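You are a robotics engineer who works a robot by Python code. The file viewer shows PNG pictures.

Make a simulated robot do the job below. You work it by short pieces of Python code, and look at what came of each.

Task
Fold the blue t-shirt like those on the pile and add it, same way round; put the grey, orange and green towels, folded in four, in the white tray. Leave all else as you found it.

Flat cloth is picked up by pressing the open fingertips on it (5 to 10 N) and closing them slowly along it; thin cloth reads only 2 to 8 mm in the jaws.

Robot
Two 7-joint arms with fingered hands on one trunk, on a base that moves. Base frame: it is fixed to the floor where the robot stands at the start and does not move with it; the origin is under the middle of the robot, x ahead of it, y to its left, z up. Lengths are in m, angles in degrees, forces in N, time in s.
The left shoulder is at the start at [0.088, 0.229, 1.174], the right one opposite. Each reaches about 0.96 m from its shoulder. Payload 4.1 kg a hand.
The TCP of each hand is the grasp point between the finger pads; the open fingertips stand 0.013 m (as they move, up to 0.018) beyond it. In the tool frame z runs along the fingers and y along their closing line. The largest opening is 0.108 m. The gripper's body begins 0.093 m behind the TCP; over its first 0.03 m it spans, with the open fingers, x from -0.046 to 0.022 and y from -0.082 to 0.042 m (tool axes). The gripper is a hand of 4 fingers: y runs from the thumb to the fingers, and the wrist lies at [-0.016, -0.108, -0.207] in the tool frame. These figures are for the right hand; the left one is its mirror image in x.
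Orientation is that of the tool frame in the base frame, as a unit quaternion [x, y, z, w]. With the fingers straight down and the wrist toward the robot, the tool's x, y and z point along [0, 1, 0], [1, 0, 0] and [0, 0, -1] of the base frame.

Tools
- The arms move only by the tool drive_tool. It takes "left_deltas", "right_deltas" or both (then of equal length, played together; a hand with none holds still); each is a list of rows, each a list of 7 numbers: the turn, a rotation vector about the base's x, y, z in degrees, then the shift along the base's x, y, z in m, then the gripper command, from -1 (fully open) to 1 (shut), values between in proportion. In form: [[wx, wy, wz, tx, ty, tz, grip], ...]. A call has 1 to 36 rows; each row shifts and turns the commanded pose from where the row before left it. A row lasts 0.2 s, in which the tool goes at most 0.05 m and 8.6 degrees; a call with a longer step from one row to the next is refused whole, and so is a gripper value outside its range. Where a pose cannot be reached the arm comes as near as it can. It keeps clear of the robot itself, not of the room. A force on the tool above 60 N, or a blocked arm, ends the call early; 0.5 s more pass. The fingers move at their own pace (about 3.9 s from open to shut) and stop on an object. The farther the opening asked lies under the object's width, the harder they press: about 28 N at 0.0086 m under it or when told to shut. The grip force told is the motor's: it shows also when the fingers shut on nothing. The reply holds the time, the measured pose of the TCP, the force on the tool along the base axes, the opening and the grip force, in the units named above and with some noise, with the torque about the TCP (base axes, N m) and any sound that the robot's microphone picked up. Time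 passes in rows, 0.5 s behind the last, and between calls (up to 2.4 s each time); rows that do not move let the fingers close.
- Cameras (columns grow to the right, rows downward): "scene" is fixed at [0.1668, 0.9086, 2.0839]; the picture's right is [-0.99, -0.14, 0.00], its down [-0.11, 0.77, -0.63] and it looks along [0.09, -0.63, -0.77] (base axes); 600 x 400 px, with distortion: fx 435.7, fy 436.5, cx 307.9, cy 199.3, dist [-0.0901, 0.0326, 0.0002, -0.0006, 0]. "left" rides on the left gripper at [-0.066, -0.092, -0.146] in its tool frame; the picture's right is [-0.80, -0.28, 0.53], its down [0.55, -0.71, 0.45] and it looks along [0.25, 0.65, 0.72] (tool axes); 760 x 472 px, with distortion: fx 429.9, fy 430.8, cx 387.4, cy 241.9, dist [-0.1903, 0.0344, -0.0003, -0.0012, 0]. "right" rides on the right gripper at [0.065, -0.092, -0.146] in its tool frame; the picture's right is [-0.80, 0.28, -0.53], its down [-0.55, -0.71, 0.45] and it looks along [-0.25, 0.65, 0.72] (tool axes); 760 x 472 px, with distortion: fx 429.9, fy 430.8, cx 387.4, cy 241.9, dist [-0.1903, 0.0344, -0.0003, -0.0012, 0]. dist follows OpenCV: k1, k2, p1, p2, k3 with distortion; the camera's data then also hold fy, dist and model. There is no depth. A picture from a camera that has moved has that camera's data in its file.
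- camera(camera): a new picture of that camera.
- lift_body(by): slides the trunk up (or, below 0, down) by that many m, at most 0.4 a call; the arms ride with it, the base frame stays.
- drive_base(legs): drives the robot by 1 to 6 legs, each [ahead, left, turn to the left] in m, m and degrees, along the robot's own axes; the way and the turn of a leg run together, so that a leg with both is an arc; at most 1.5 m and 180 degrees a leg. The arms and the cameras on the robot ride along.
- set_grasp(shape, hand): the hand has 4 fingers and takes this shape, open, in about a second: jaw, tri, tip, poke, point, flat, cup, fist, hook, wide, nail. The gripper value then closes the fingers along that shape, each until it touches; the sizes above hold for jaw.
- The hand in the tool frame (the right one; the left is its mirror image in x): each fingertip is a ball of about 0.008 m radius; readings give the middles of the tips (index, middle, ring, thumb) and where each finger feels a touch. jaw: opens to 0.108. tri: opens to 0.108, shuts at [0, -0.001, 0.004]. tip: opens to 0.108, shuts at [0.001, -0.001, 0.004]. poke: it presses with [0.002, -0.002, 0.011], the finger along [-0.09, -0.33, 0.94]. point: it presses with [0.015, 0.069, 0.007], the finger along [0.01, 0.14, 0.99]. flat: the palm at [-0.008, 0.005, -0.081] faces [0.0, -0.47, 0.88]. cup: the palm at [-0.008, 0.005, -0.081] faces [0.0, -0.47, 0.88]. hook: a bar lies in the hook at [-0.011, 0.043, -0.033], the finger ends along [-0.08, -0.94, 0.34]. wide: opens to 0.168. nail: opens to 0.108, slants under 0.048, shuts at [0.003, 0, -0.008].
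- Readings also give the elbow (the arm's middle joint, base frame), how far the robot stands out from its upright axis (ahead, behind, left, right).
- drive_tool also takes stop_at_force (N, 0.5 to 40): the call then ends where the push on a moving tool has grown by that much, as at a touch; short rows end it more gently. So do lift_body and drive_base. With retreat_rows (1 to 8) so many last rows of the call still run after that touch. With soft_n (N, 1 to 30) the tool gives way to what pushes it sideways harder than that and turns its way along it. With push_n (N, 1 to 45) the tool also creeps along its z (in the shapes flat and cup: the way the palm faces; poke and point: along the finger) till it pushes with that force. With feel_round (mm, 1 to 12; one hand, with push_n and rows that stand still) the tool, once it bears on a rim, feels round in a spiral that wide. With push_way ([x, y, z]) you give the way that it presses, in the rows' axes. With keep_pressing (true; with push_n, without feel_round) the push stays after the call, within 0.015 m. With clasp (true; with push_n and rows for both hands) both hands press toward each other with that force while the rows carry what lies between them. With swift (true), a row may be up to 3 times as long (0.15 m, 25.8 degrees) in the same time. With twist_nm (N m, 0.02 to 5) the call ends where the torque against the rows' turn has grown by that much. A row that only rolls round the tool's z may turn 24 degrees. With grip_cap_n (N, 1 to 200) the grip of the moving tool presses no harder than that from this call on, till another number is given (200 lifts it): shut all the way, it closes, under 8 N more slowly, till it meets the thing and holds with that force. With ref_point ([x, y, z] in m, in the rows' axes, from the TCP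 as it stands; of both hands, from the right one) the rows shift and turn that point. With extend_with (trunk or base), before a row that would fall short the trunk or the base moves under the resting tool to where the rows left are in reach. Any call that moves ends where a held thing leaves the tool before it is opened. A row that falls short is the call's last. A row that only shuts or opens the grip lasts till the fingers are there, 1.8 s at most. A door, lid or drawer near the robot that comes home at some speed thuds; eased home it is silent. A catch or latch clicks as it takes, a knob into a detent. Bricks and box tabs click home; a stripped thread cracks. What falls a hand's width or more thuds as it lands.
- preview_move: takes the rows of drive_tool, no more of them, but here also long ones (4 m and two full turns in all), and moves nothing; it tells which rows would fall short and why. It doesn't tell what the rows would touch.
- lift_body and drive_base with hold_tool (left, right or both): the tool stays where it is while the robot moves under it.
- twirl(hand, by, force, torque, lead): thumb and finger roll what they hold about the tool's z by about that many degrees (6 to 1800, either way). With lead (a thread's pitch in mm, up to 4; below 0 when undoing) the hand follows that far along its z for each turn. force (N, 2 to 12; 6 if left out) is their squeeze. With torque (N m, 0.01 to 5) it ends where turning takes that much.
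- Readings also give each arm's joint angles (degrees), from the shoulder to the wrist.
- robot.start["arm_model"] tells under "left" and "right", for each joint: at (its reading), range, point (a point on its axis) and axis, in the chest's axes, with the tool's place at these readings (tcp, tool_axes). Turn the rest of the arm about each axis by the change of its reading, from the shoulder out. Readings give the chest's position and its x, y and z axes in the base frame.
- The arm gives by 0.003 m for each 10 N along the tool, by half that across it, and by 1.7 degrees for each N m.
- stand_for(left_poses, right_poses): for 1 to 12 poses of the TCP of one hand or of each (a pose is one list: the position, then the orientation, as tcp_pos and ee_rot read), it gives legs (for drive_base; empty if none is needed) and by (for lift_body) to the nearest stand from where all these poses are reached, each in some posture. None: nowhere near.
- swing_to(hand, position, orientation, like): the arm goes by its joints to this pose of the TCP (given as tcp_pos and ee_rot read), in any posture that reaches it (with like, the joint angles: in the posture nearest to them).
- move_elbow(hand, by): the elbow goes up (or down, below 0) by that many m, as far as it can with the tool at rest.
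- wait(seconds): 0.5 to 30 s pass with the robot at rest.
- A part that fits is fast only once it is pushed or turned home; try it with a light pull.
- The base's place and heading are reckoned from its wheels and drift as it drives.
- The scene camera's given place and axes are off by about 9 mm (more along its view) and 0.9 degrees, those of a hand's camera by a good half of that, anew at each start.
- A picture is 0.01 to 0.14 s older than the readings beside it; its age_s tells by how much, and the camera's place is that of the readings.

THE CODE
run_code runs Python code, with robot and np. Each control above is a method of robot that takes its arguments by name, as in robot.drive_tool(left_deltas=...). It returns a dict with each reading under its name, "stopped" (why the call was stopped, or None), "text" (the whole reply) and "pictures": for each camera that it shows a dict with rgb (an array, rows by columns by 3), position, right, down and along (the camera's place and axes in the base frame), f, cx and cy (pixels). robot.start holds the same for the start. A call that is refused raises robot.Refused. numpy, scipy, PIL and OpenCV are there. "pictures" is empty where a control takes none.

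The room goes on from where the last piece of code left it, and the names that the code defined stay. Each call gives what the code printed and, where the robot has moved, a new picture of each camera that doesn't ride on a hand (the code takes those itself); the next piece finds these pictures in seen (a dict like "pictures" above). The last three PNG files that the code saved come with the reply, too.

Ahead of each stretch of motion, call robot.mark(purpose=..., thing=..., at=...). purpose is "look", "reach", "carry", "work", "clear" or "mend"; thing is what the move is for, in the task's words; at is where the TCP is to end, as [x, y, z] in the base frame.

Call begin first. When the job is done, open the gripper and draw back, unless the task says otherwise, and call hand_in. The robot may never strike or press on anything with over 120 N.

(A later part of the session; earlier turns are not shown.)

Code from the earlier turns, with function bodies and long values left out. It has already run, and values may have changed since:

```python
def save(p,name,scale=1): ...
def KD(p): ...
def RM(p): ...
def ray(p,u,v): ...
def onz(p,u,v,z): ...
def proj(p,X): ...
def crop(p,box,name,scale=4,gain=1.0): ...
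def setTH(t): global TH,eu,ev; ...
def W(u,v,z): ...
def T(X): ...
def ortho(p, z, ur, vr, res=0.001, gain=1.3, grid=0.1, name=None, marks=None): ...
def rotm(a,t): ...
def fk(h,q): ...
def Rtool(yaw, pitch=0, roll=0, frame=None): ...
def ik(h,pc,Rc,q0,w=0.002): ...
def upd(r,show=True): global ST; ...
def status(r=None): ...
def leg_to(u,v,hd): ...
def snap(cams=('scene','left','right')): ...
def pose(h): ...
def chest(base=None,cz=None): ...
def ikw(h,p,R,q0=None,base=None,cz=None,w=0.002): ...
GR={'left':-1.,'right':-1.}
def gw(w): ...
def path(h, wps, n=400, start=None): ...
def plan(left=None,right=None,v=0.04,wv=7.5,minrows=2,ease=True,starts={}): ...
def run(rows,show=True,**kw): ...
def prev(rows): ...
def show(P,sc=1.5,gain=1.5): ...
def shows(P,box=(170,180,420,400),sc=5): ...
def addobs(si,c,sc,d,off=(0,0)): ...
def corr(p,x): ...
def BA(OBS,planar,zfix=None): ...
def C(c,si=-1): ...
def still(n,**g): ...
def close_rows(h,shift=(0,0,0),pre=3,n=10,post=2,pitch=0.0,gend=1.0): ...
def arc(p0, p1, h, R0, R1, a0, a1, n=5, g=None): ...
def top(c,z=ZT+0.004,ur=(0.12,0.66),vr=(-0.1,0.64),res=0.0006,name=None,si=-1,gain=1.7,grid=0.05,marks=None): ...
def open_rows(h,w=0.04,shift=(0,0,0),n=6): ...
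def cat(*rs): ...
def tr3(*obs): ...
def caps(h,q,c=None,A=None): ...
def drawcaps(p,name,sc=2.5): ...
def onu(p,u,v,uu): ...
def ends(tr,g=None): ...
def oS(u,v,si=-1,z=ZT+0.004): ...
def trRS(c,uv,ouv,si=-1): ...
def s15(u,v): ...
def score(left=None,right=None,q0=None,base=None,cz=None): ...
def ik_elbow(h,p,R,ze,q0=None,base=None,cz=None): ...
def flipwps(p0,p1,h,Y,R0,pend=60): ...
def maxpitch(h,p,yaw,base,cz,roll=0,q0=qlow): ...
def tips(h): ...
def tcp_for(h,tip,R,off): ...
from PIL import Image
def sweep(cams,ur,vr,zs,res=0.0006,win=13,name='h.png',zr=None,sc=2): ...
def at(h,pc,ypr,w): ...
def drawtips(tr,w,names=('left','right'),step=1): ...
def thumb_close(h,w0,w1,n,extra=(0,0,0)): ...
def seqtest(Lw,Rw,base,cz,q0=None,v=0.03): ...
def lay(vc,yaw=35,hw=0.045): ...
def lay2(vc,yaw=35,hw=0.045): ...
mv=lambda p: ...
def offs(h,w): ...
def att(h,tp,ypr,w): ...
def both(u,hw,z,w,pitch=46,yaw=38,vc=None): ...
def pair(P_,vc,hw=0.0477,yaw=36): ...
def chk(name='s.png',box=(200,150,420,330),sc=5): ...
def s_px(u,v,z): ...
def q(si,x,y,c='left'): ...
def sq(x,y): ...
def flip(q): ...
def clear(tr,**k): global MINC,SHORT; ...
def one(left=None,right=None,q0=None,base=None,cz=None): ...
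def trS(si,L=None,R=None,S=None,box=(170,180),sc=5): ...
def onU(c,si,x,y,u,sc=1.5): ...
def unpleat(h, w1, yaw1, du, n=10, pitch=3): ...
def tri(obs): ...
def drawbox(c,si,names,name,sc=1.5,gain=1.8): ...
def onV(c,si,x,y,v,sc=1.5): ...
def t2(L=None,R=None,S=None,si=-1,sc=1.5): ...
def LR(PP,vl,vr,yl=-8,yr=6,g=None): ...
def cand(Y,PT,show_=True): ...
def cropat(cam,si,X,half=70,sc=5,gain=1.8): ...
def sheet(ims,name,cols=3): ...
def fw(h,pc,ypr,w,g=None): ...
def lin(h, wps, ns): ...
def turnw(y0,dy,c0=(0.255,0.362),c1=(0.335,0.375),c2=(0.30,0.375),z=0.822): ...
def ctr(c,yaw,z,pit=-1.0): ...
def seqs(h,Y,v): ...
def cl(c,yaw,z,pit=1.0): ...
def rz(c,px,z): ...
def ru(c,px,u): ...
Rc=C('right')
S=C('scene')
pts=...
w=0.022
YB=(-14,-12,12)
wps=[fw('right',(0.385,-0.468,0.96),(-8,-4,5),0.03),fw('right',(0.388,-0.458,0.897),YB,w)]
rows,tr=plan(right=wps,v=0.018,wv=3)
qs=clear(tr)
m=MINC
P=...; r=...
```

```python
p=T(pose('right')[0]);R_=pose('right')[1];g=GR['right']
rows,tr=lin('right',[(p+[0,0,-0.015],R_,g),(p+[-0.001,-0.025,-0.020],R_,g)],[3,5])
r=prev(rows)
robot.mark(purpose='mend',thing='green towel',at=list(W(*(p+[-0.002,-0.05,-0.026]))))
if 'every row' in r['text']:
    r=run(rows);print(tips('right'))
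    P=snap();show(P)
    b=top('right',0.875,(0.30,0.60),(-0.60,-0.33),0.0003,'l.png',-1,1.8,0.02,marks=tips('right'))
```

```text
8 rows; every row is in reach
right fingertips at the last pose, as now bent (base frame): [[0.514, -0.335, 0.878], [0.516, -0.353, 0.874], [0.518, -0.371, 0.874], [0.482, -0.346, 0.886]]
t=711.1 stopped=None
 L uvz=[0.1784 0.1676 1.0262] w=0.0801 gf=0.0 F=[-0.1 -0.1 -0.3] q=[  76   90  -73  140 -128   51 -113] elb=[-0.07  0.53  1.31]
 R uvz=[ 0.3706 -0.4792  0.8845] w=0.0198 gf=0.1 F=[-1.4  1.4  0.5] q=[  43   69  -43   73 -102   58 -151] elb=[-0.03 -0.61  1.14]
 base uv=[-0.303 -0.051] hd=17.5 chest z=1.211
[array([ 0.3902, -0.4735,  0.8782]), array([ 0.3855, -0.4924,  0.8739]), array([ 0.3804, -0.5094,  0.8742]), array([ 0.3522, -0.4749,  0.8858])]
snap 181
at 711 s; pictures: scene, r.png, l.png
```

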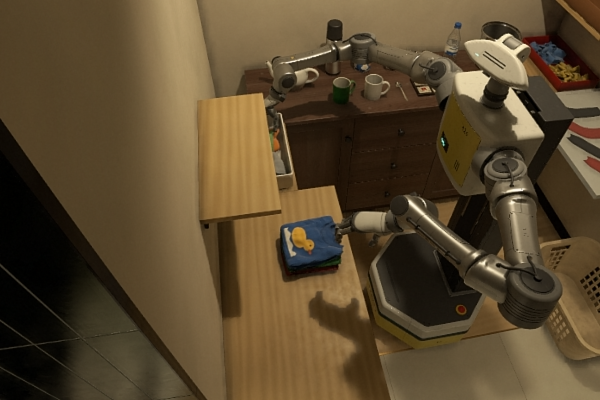

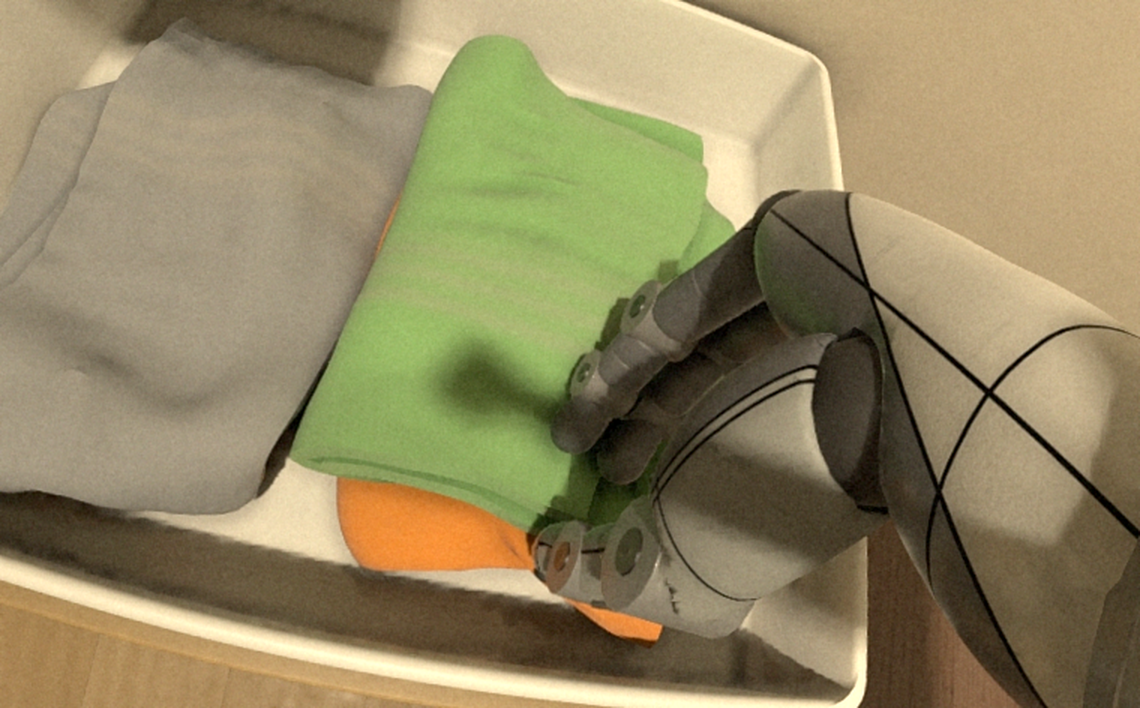

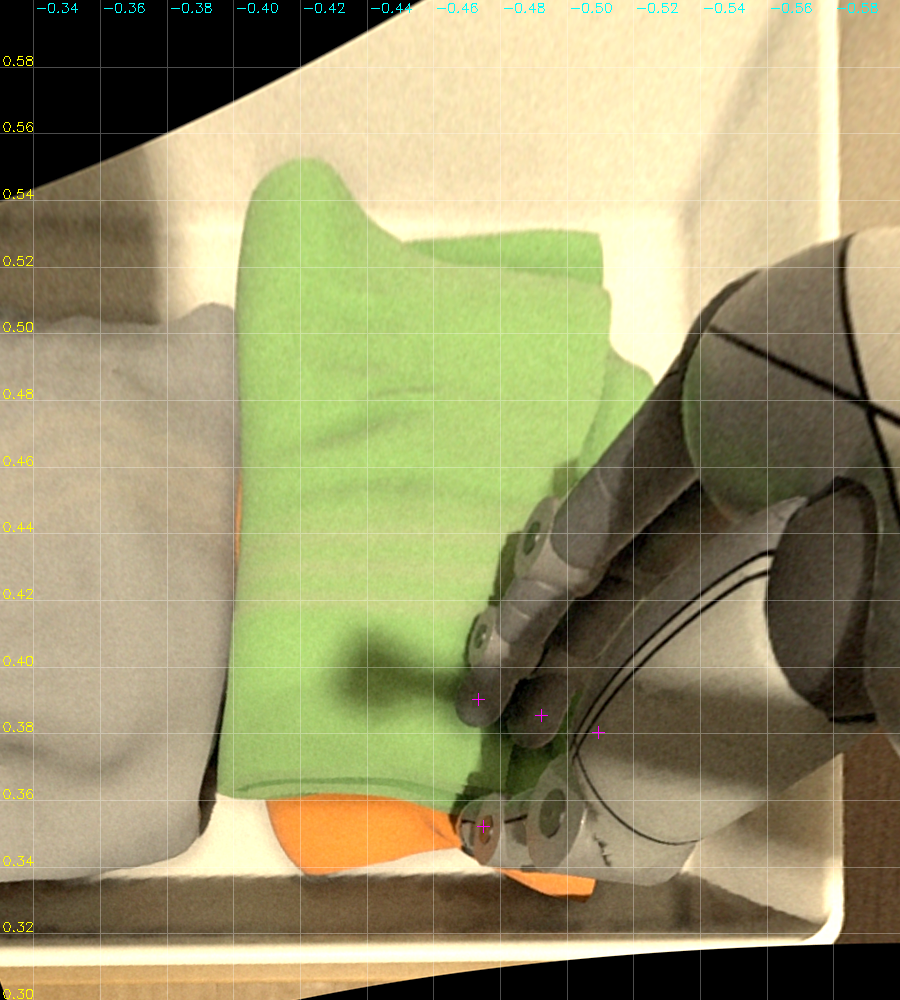

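```python
p=T(pose('right')[0]);R_=pose('right')[1];g=GR['right']
rows,tr=lin('right',[(p+[0,0.004,0.012],R_,g),(p+[0.001,0.021,0.012],R_,g),(p+[0.001,0.021,-0.007],R_,g),(p+[0,-0.005,-0.012],R_,g)],[1,2,3,5])
r=prev(rows)
robot.mark(purpose='mend',thing='green towel',at=list(W(*(p+[0,-0.025,-0.016]))))
if 'every row' in r['text']:
    r=run(rows);print(tips('right'))
    P=snap();show(P)
    b=top('right',0.868,(0.30,0.60),(-0.60,-0.33),0.0003,'l.png',-1,1.8,0.02,marks=tips('right'))
```

```text
11 rows; every row is in reach
right fingertips at the last pose, as now bent (base frame): [[0.517, -0.339, 0.865], [0.518, -0.357, 0.861], [0.519, -0.376, 0.863], [0.481, -0.351, 0.873]]
t=713.8 stopped=None
 L uvz=[0.1782 0.1678 1.0262] w=0.0801 gf=0.1 F=[-0.6  1.1 -0.5] q=[  76   90  -73  140 -128   51 -113] elb=[-0.07  0.53  1.31]
 R uvz=[ 0.3709 -0.4839  0.8735] w=0.0209 gf=0.1 F=[-0.9  3.   1.4] q=[  42   68  -42   72 -102   58 -153] elb=[-0.03 -0.61  1.13]
 base uv=[-0.303 -0.051] hd=17.5 chest z=1.210
[array([ 0.39  , -0.4793,  0.8671]), array([ 0.3839, -0.4965,  0.8648]), array([ 0.3808, -0.5141,  0.8633]), array([ 0.3526, -0.4796,  0.8747])]
snap 182
at 714 s; pictures: scene, r.png, l.png
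```

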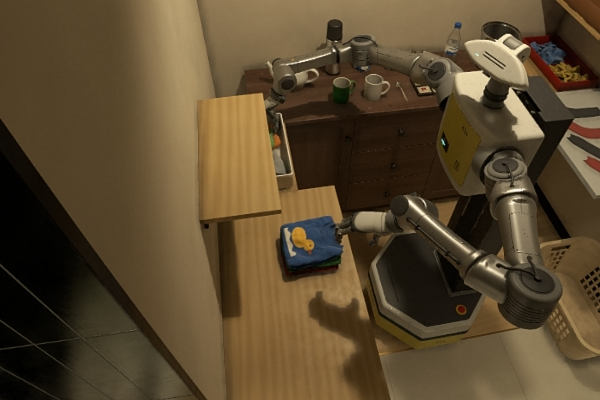

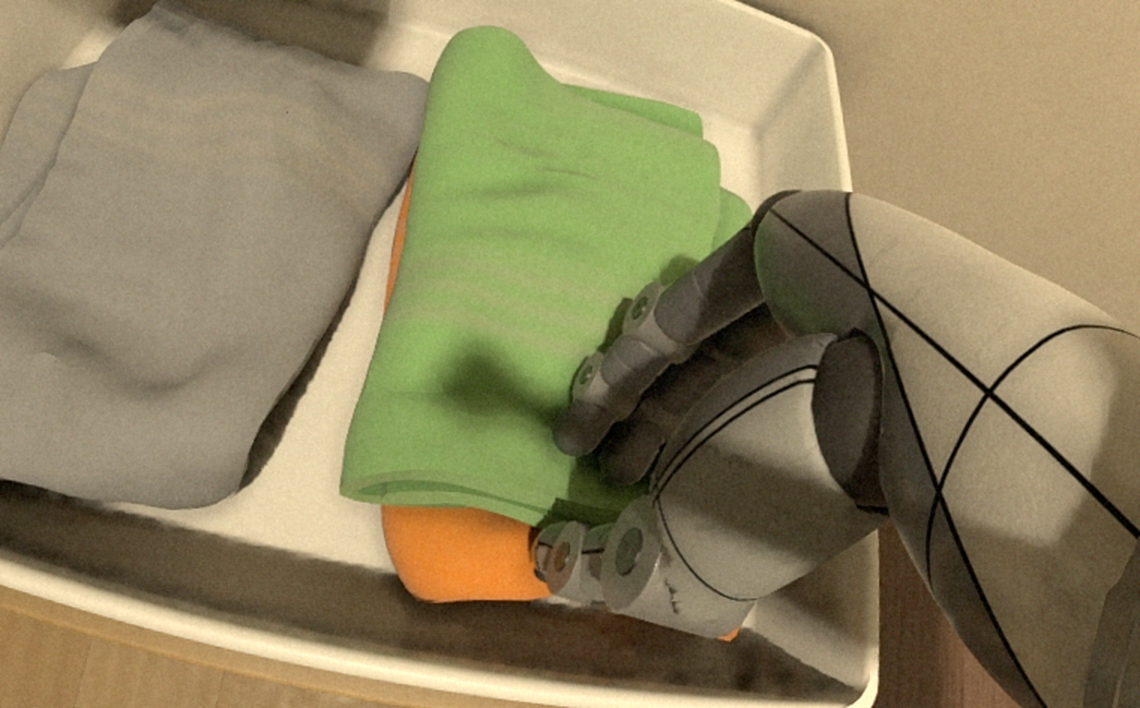

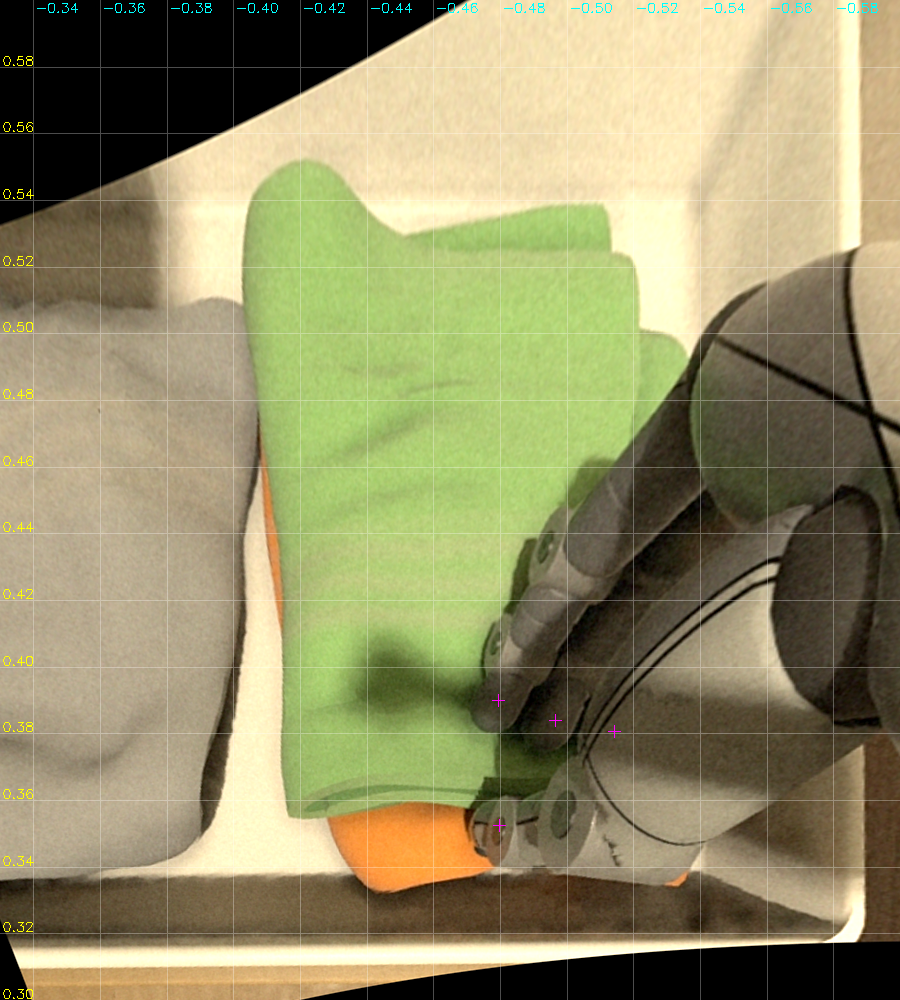

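```python
p=T(pose('right')[0]);R_=pose('right')[1]
rows,tr=plan(right=[(p+[0,0,0.03],R_,gw(0.03)),((0.375,-0.495,0.965),Rtool(-4,0,4),gw(0.05))],v=0.018,wv=3.5)
clear(tr);r=prev(rows)
robot.mark(purpose='mend',thing='green towel',at=list(W(0.375,-0.495,0.965)))
if 'every row' in r['text'] and MINC>0.008:
    r=run(rows);print(tips('right'))
    P=snap();show(P)
    b=top('right',0.868,(0.30,0.60),(-0.60,-0.33),0.0003,'l.png',-1,1.8,0.02)
    crop(P['scene'],(262,108,298,178),'s.png',12,1.6)
```

```text
n 10 short {} {('right', 'trayF'): ((0.051), 'fing', 0), ('right', 'trayR'): ((0.029), 'fing', 0)} {'right': array([  44.,   75.,  -40.,   82., -106.,   55., -158.])}
9 rows; every row is in reach
right fingertips at the last pose, as now bent (base frame): [[0.523, -0.347, 0.959], [0.527, -0.364, 0.959], [0.532, -0.382, 0.962], [0.489, -0.364, 0.961]]
t=716.1 stopped=None
 L uvz=[0.1783 0.1675 1.0262] w=0.0801 gf=0.2 F=[-0.6  1.1 -0.4] q=[  76   90  -73  140 -128   51 -113] elb=[-0.07  0.53  1.31]
 R uvz=[ 0.3749 -0.4957  0.9638] w=0.0481 gf=0.0 F=[ 1.  -1.  -2.6] q=[  44   76  -40   83 -105   55 -158] elb=[-0.05 -0.63  1.18]
 base uv=[-0.303 -0.051] hd=17.5 chest z=1.210
[array([ 0.4067, -0.4881,  0.9598]), array([ 0.4049, -0.5077,  0.9587]), array([ 0.4057, -0.5257,  0.962 ]), array([ 0.3421, -0.4966,  0.9616])]
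snap 183
at 716 s; pictures: scene, r.png, l.png, s.png
```

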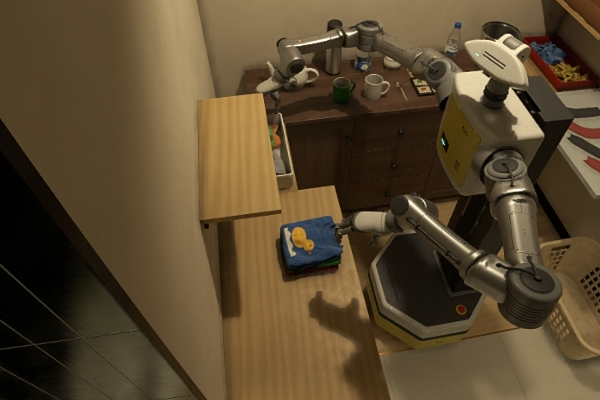

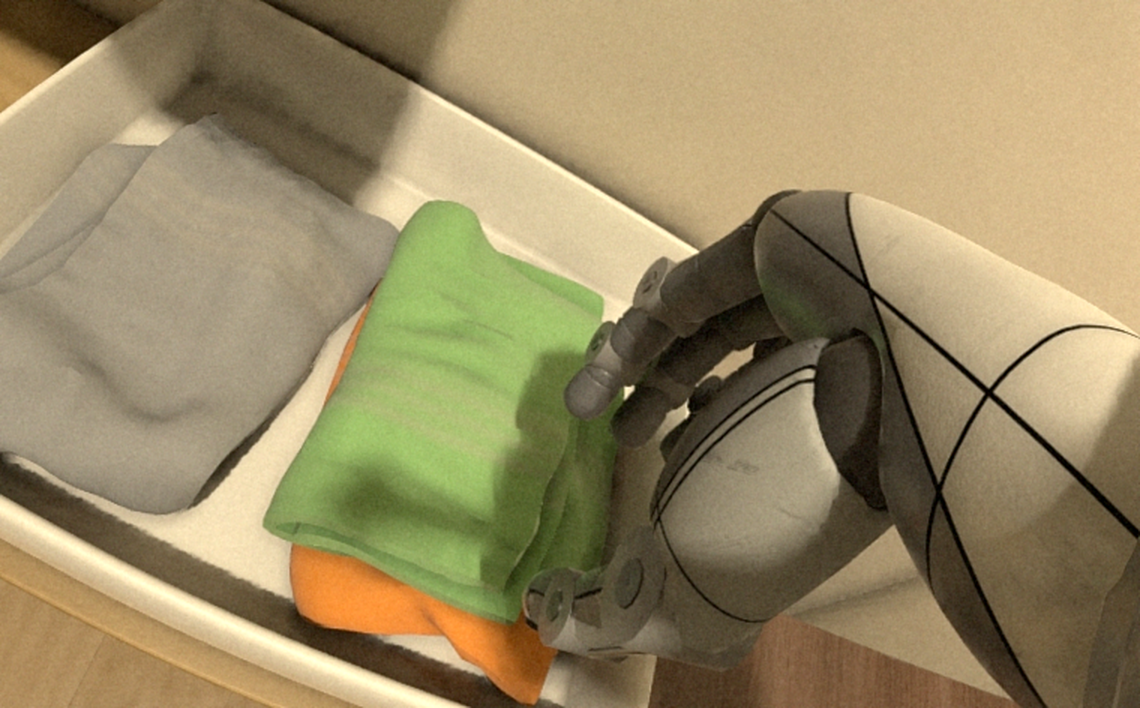

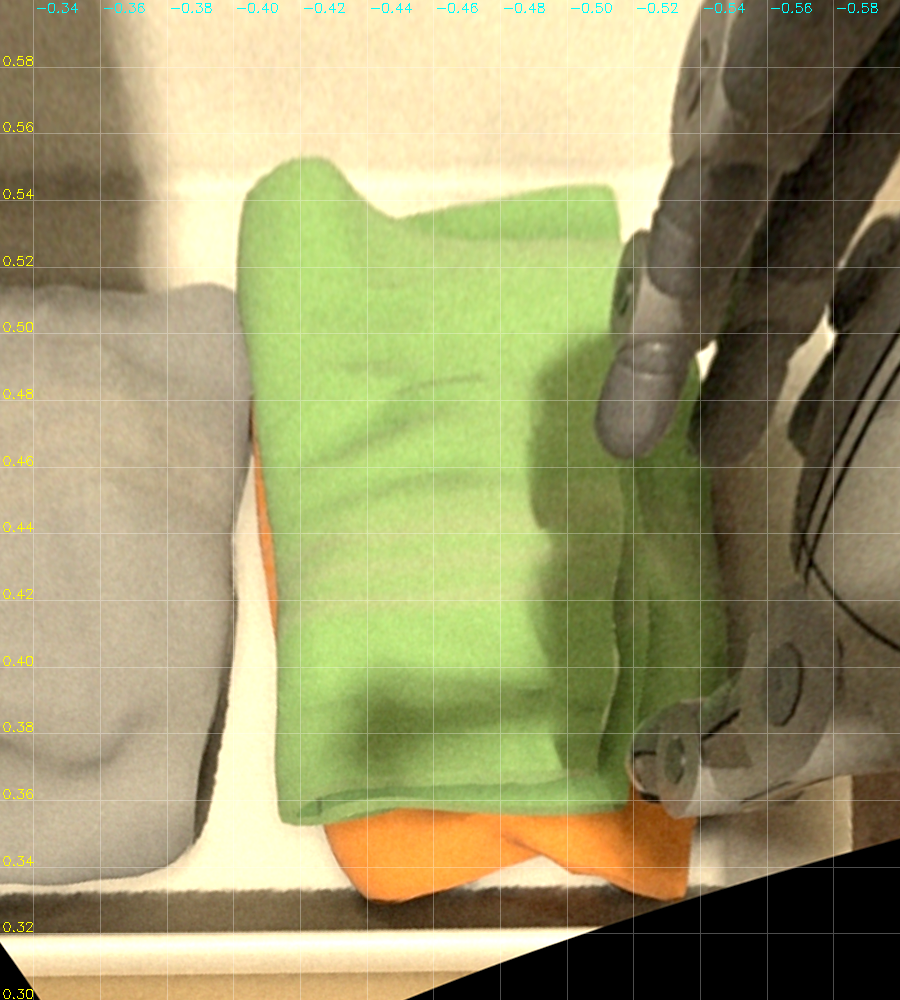

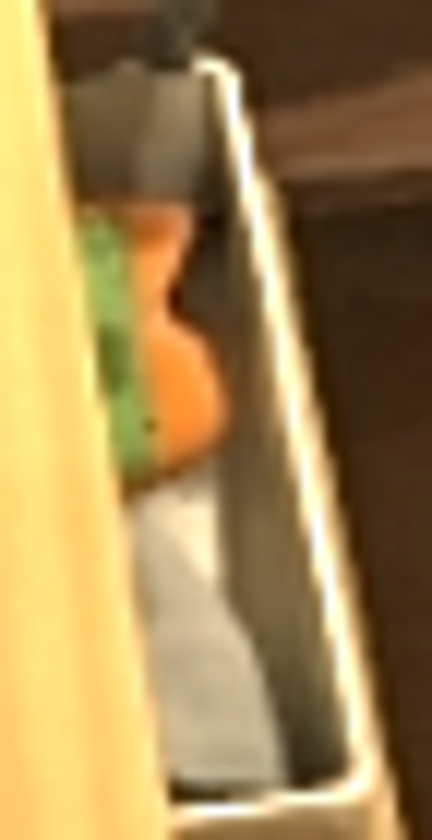

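```python
crop(C('right',180),(0,20,330,380),'a.png',3.5,2.0)
crop(C('right',179),(0,100,290,350),'b.png',4,2.0)
crop(C('right',176),(0,130,280,440),'s.png',4,2.0)
def tt(*o): return tri([('right',si,(p[0]+.5)/1.5-.5,(p[1]+.5)/1.5-.5) for si,p in o])
print('top corner',tt((180,(224,74)),(176,(205,234)),(179,(245,180))))
print('under corner',tt((180,(240,66)),(176,(240,233)),(179,(268,177)),(183,(216,113))))
print('inner corner',tt((180,(122,140)),(176,(120,227)),(179,(170,190)),(177,(180,230)),(183,(108,144))))
```

```text
top corner (array([ 0.544, -0.26 ,  0.834]), [0.0058, 0.0086, 0.003])
under corner (array([ 0.542, -0.275,  0.849]), [0.0018, 0.0053, 0.0036, 0.0003])
inner corner (array([ 0.493, -0.24 ,  0.84 ]), [0.0013, 0.0027, 0.0017, 0.0009, 0.0018])
at 716 s; pictures: a.png, b.png, s.png
```

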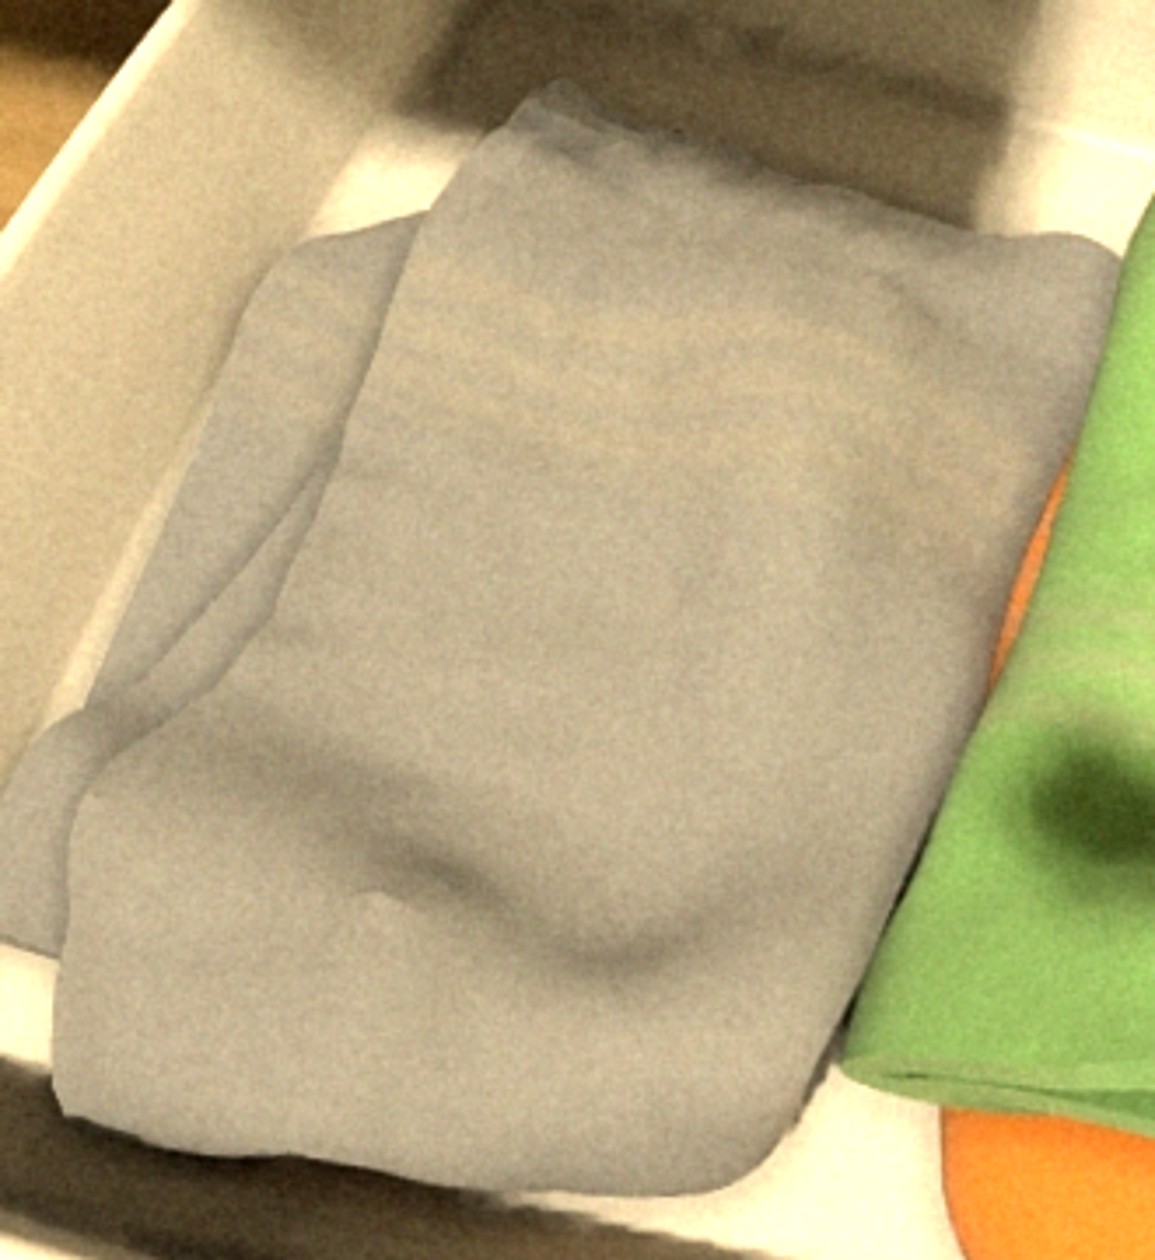

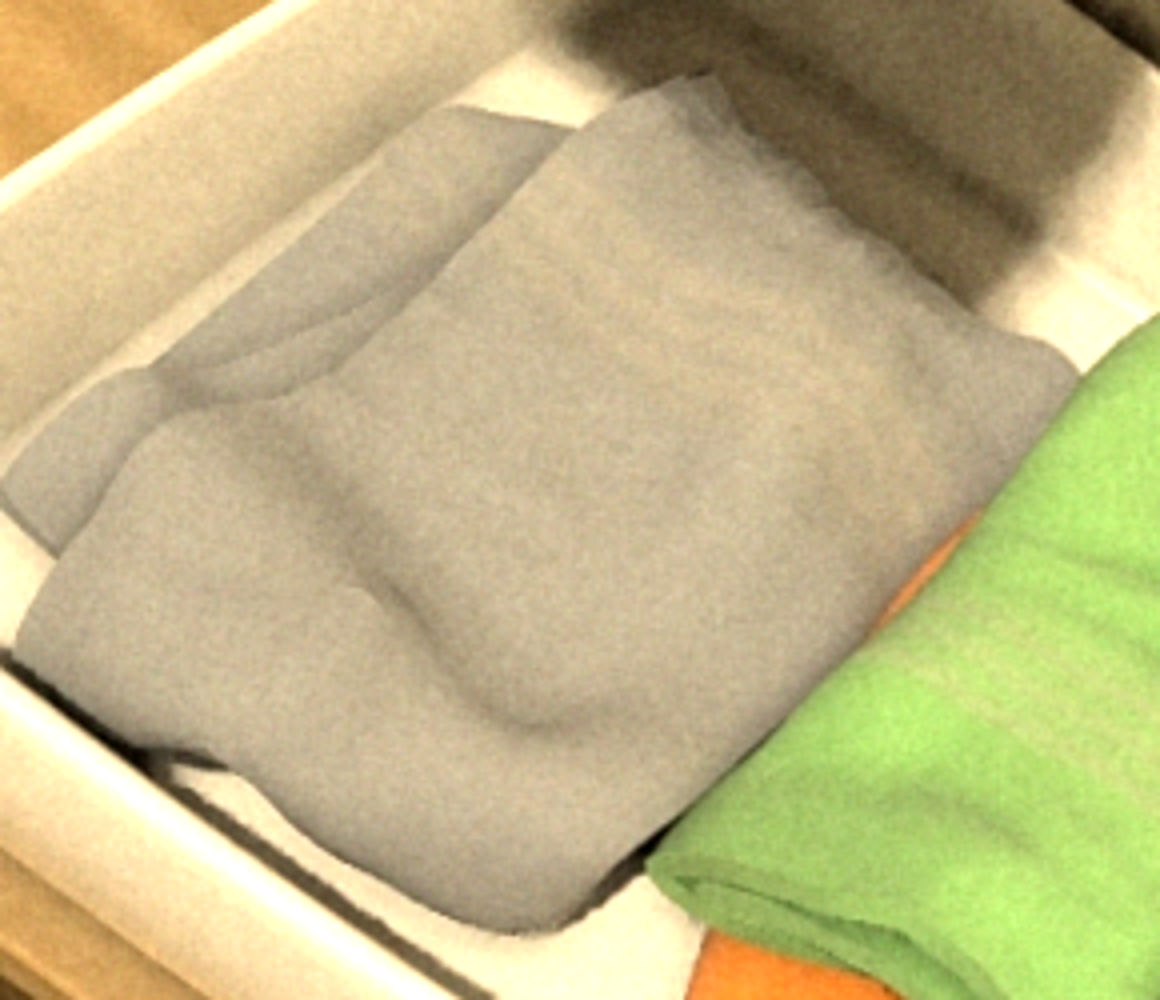

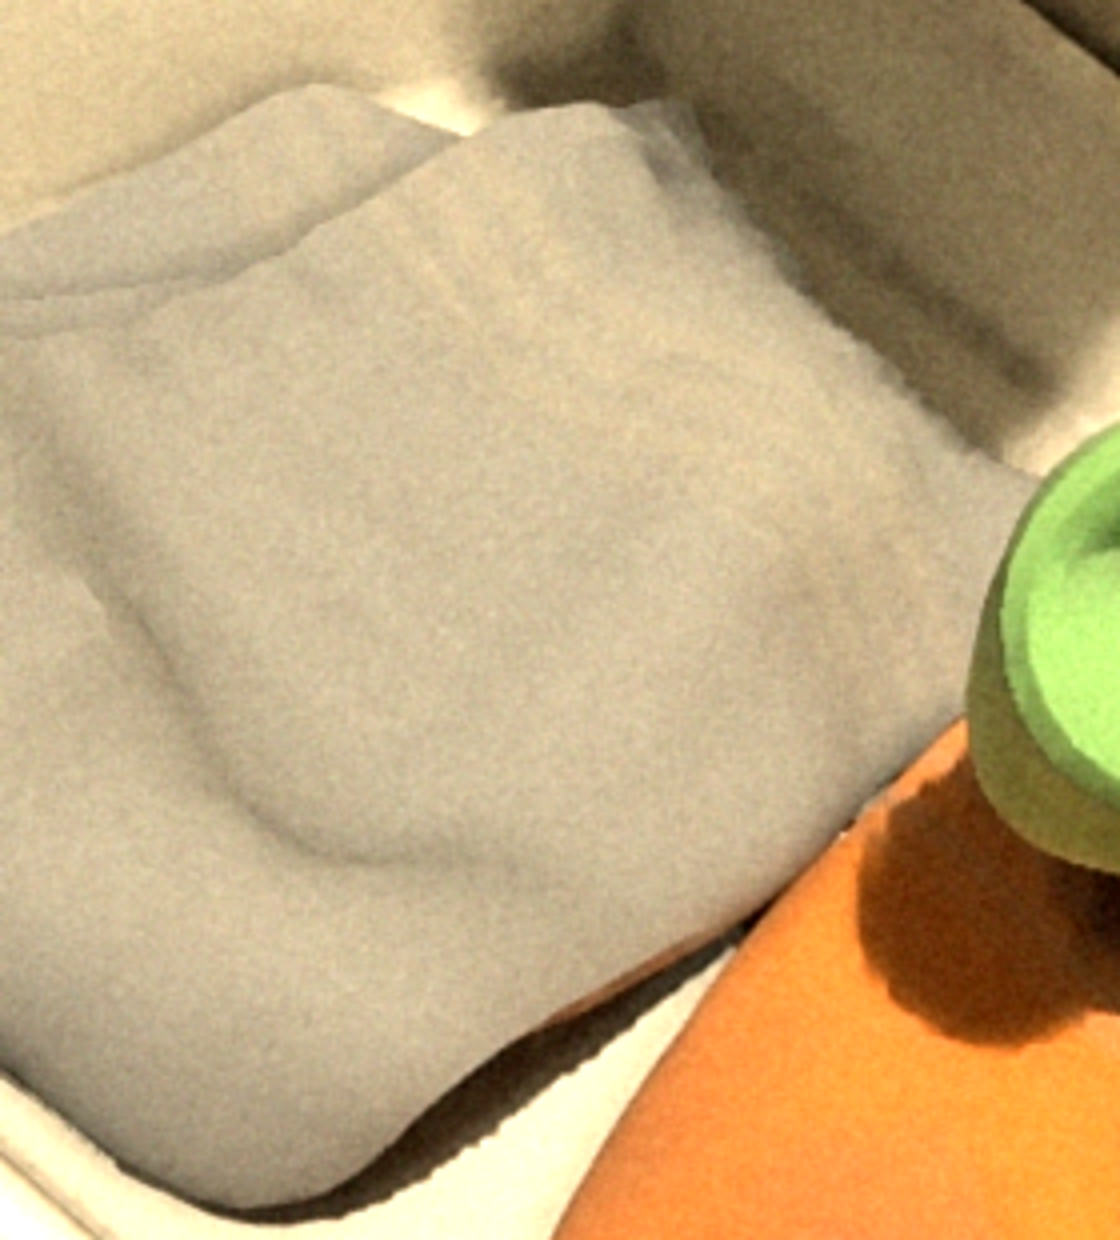

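```python
from PIL import ImageDraw
def thumb(cam,si,wd=300):
    p=C(cam,si);a=np.clip(255*((np.asarray(p['rgb'])/255.)*1.6)**0.85,0,255).astype(np.uint8)
    im=Image.fromarray(a).resize((wd,int(wd*a.shape[0]/a.shape[1])));ImageDraw.Draw(im).text((4,4),str(si),fill=(255,0,255));return im
sheet([thumb('right',si) for si in range(92,117)],'a.png',5)
sheet([thumb('right',si) for si in range(117,138)],'b.png',5)
```

```text
at 716 s; pictures: a.png, b.png
```

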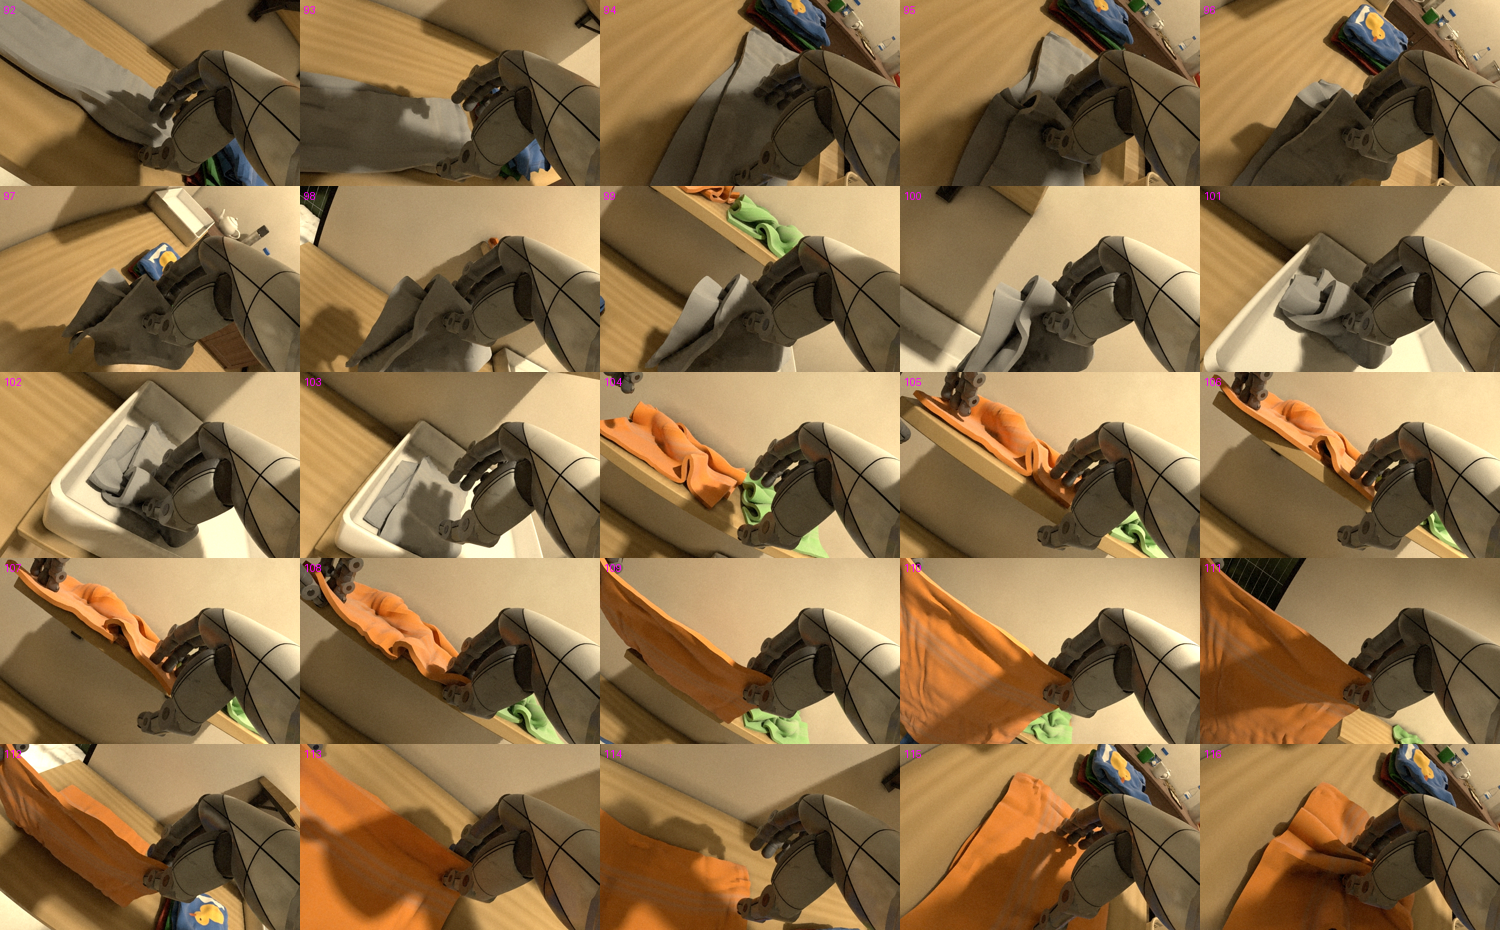

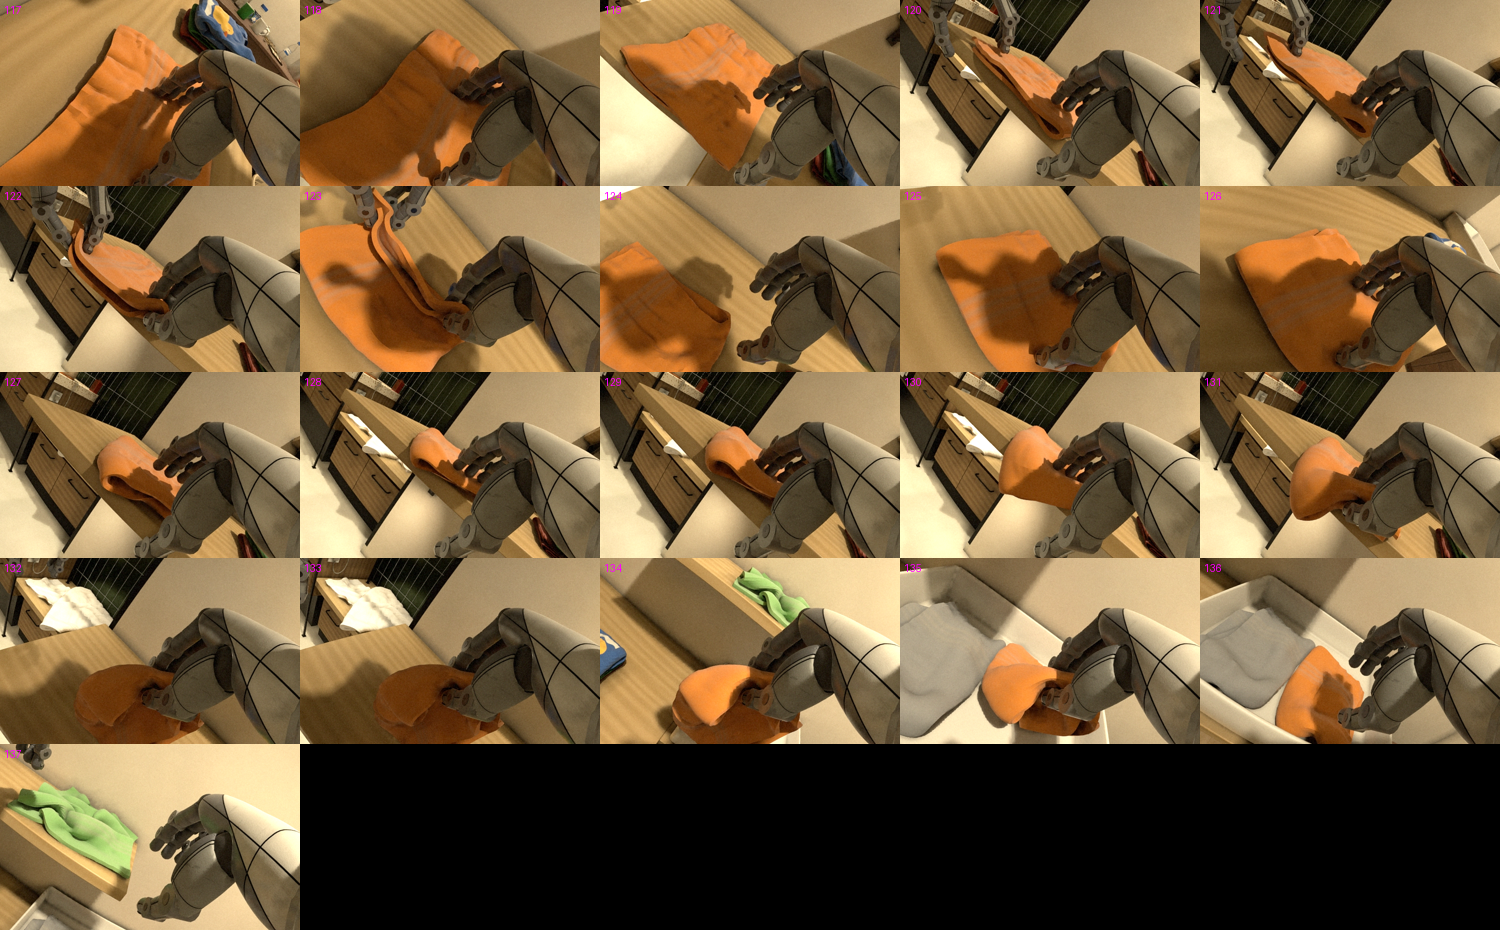

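```python
def big(cam,si,box,sc,g=2.0):
    p=C(cam,si);a=np.clip(255*((np.asarray(p['rgb'])/255.)*g)**0.85,0,255).astype(np.uint8)
    im=Image.fromarray(a).crop(box);return im.resize((int(im.width*sc),int(im.height*sc)),Image.BICUBIC)
sheet([big('right',101,(120,170,420,470),2.4),big('right',102,(160,90,460,390),2.4),big('right',103,(100,150,400,450),2.4),big('right',97,(120,170,420,470),2.4,2.6)],'a.png',2)
ims=[]
for si in (93,94,96,97,98):
    ims.append(Image.fromarray(ortho(C('scene',si),0.822,(0.1,0.6),(0.05,0.62),0.0012,1.6,0.05)))
sheet(ims,'b.png',3)
sheet([thumb('left',si,480) for si in range(93,105)],'s.png',3)
```

```text
at 716 s; pictures: a.png, b.png, s.png
```

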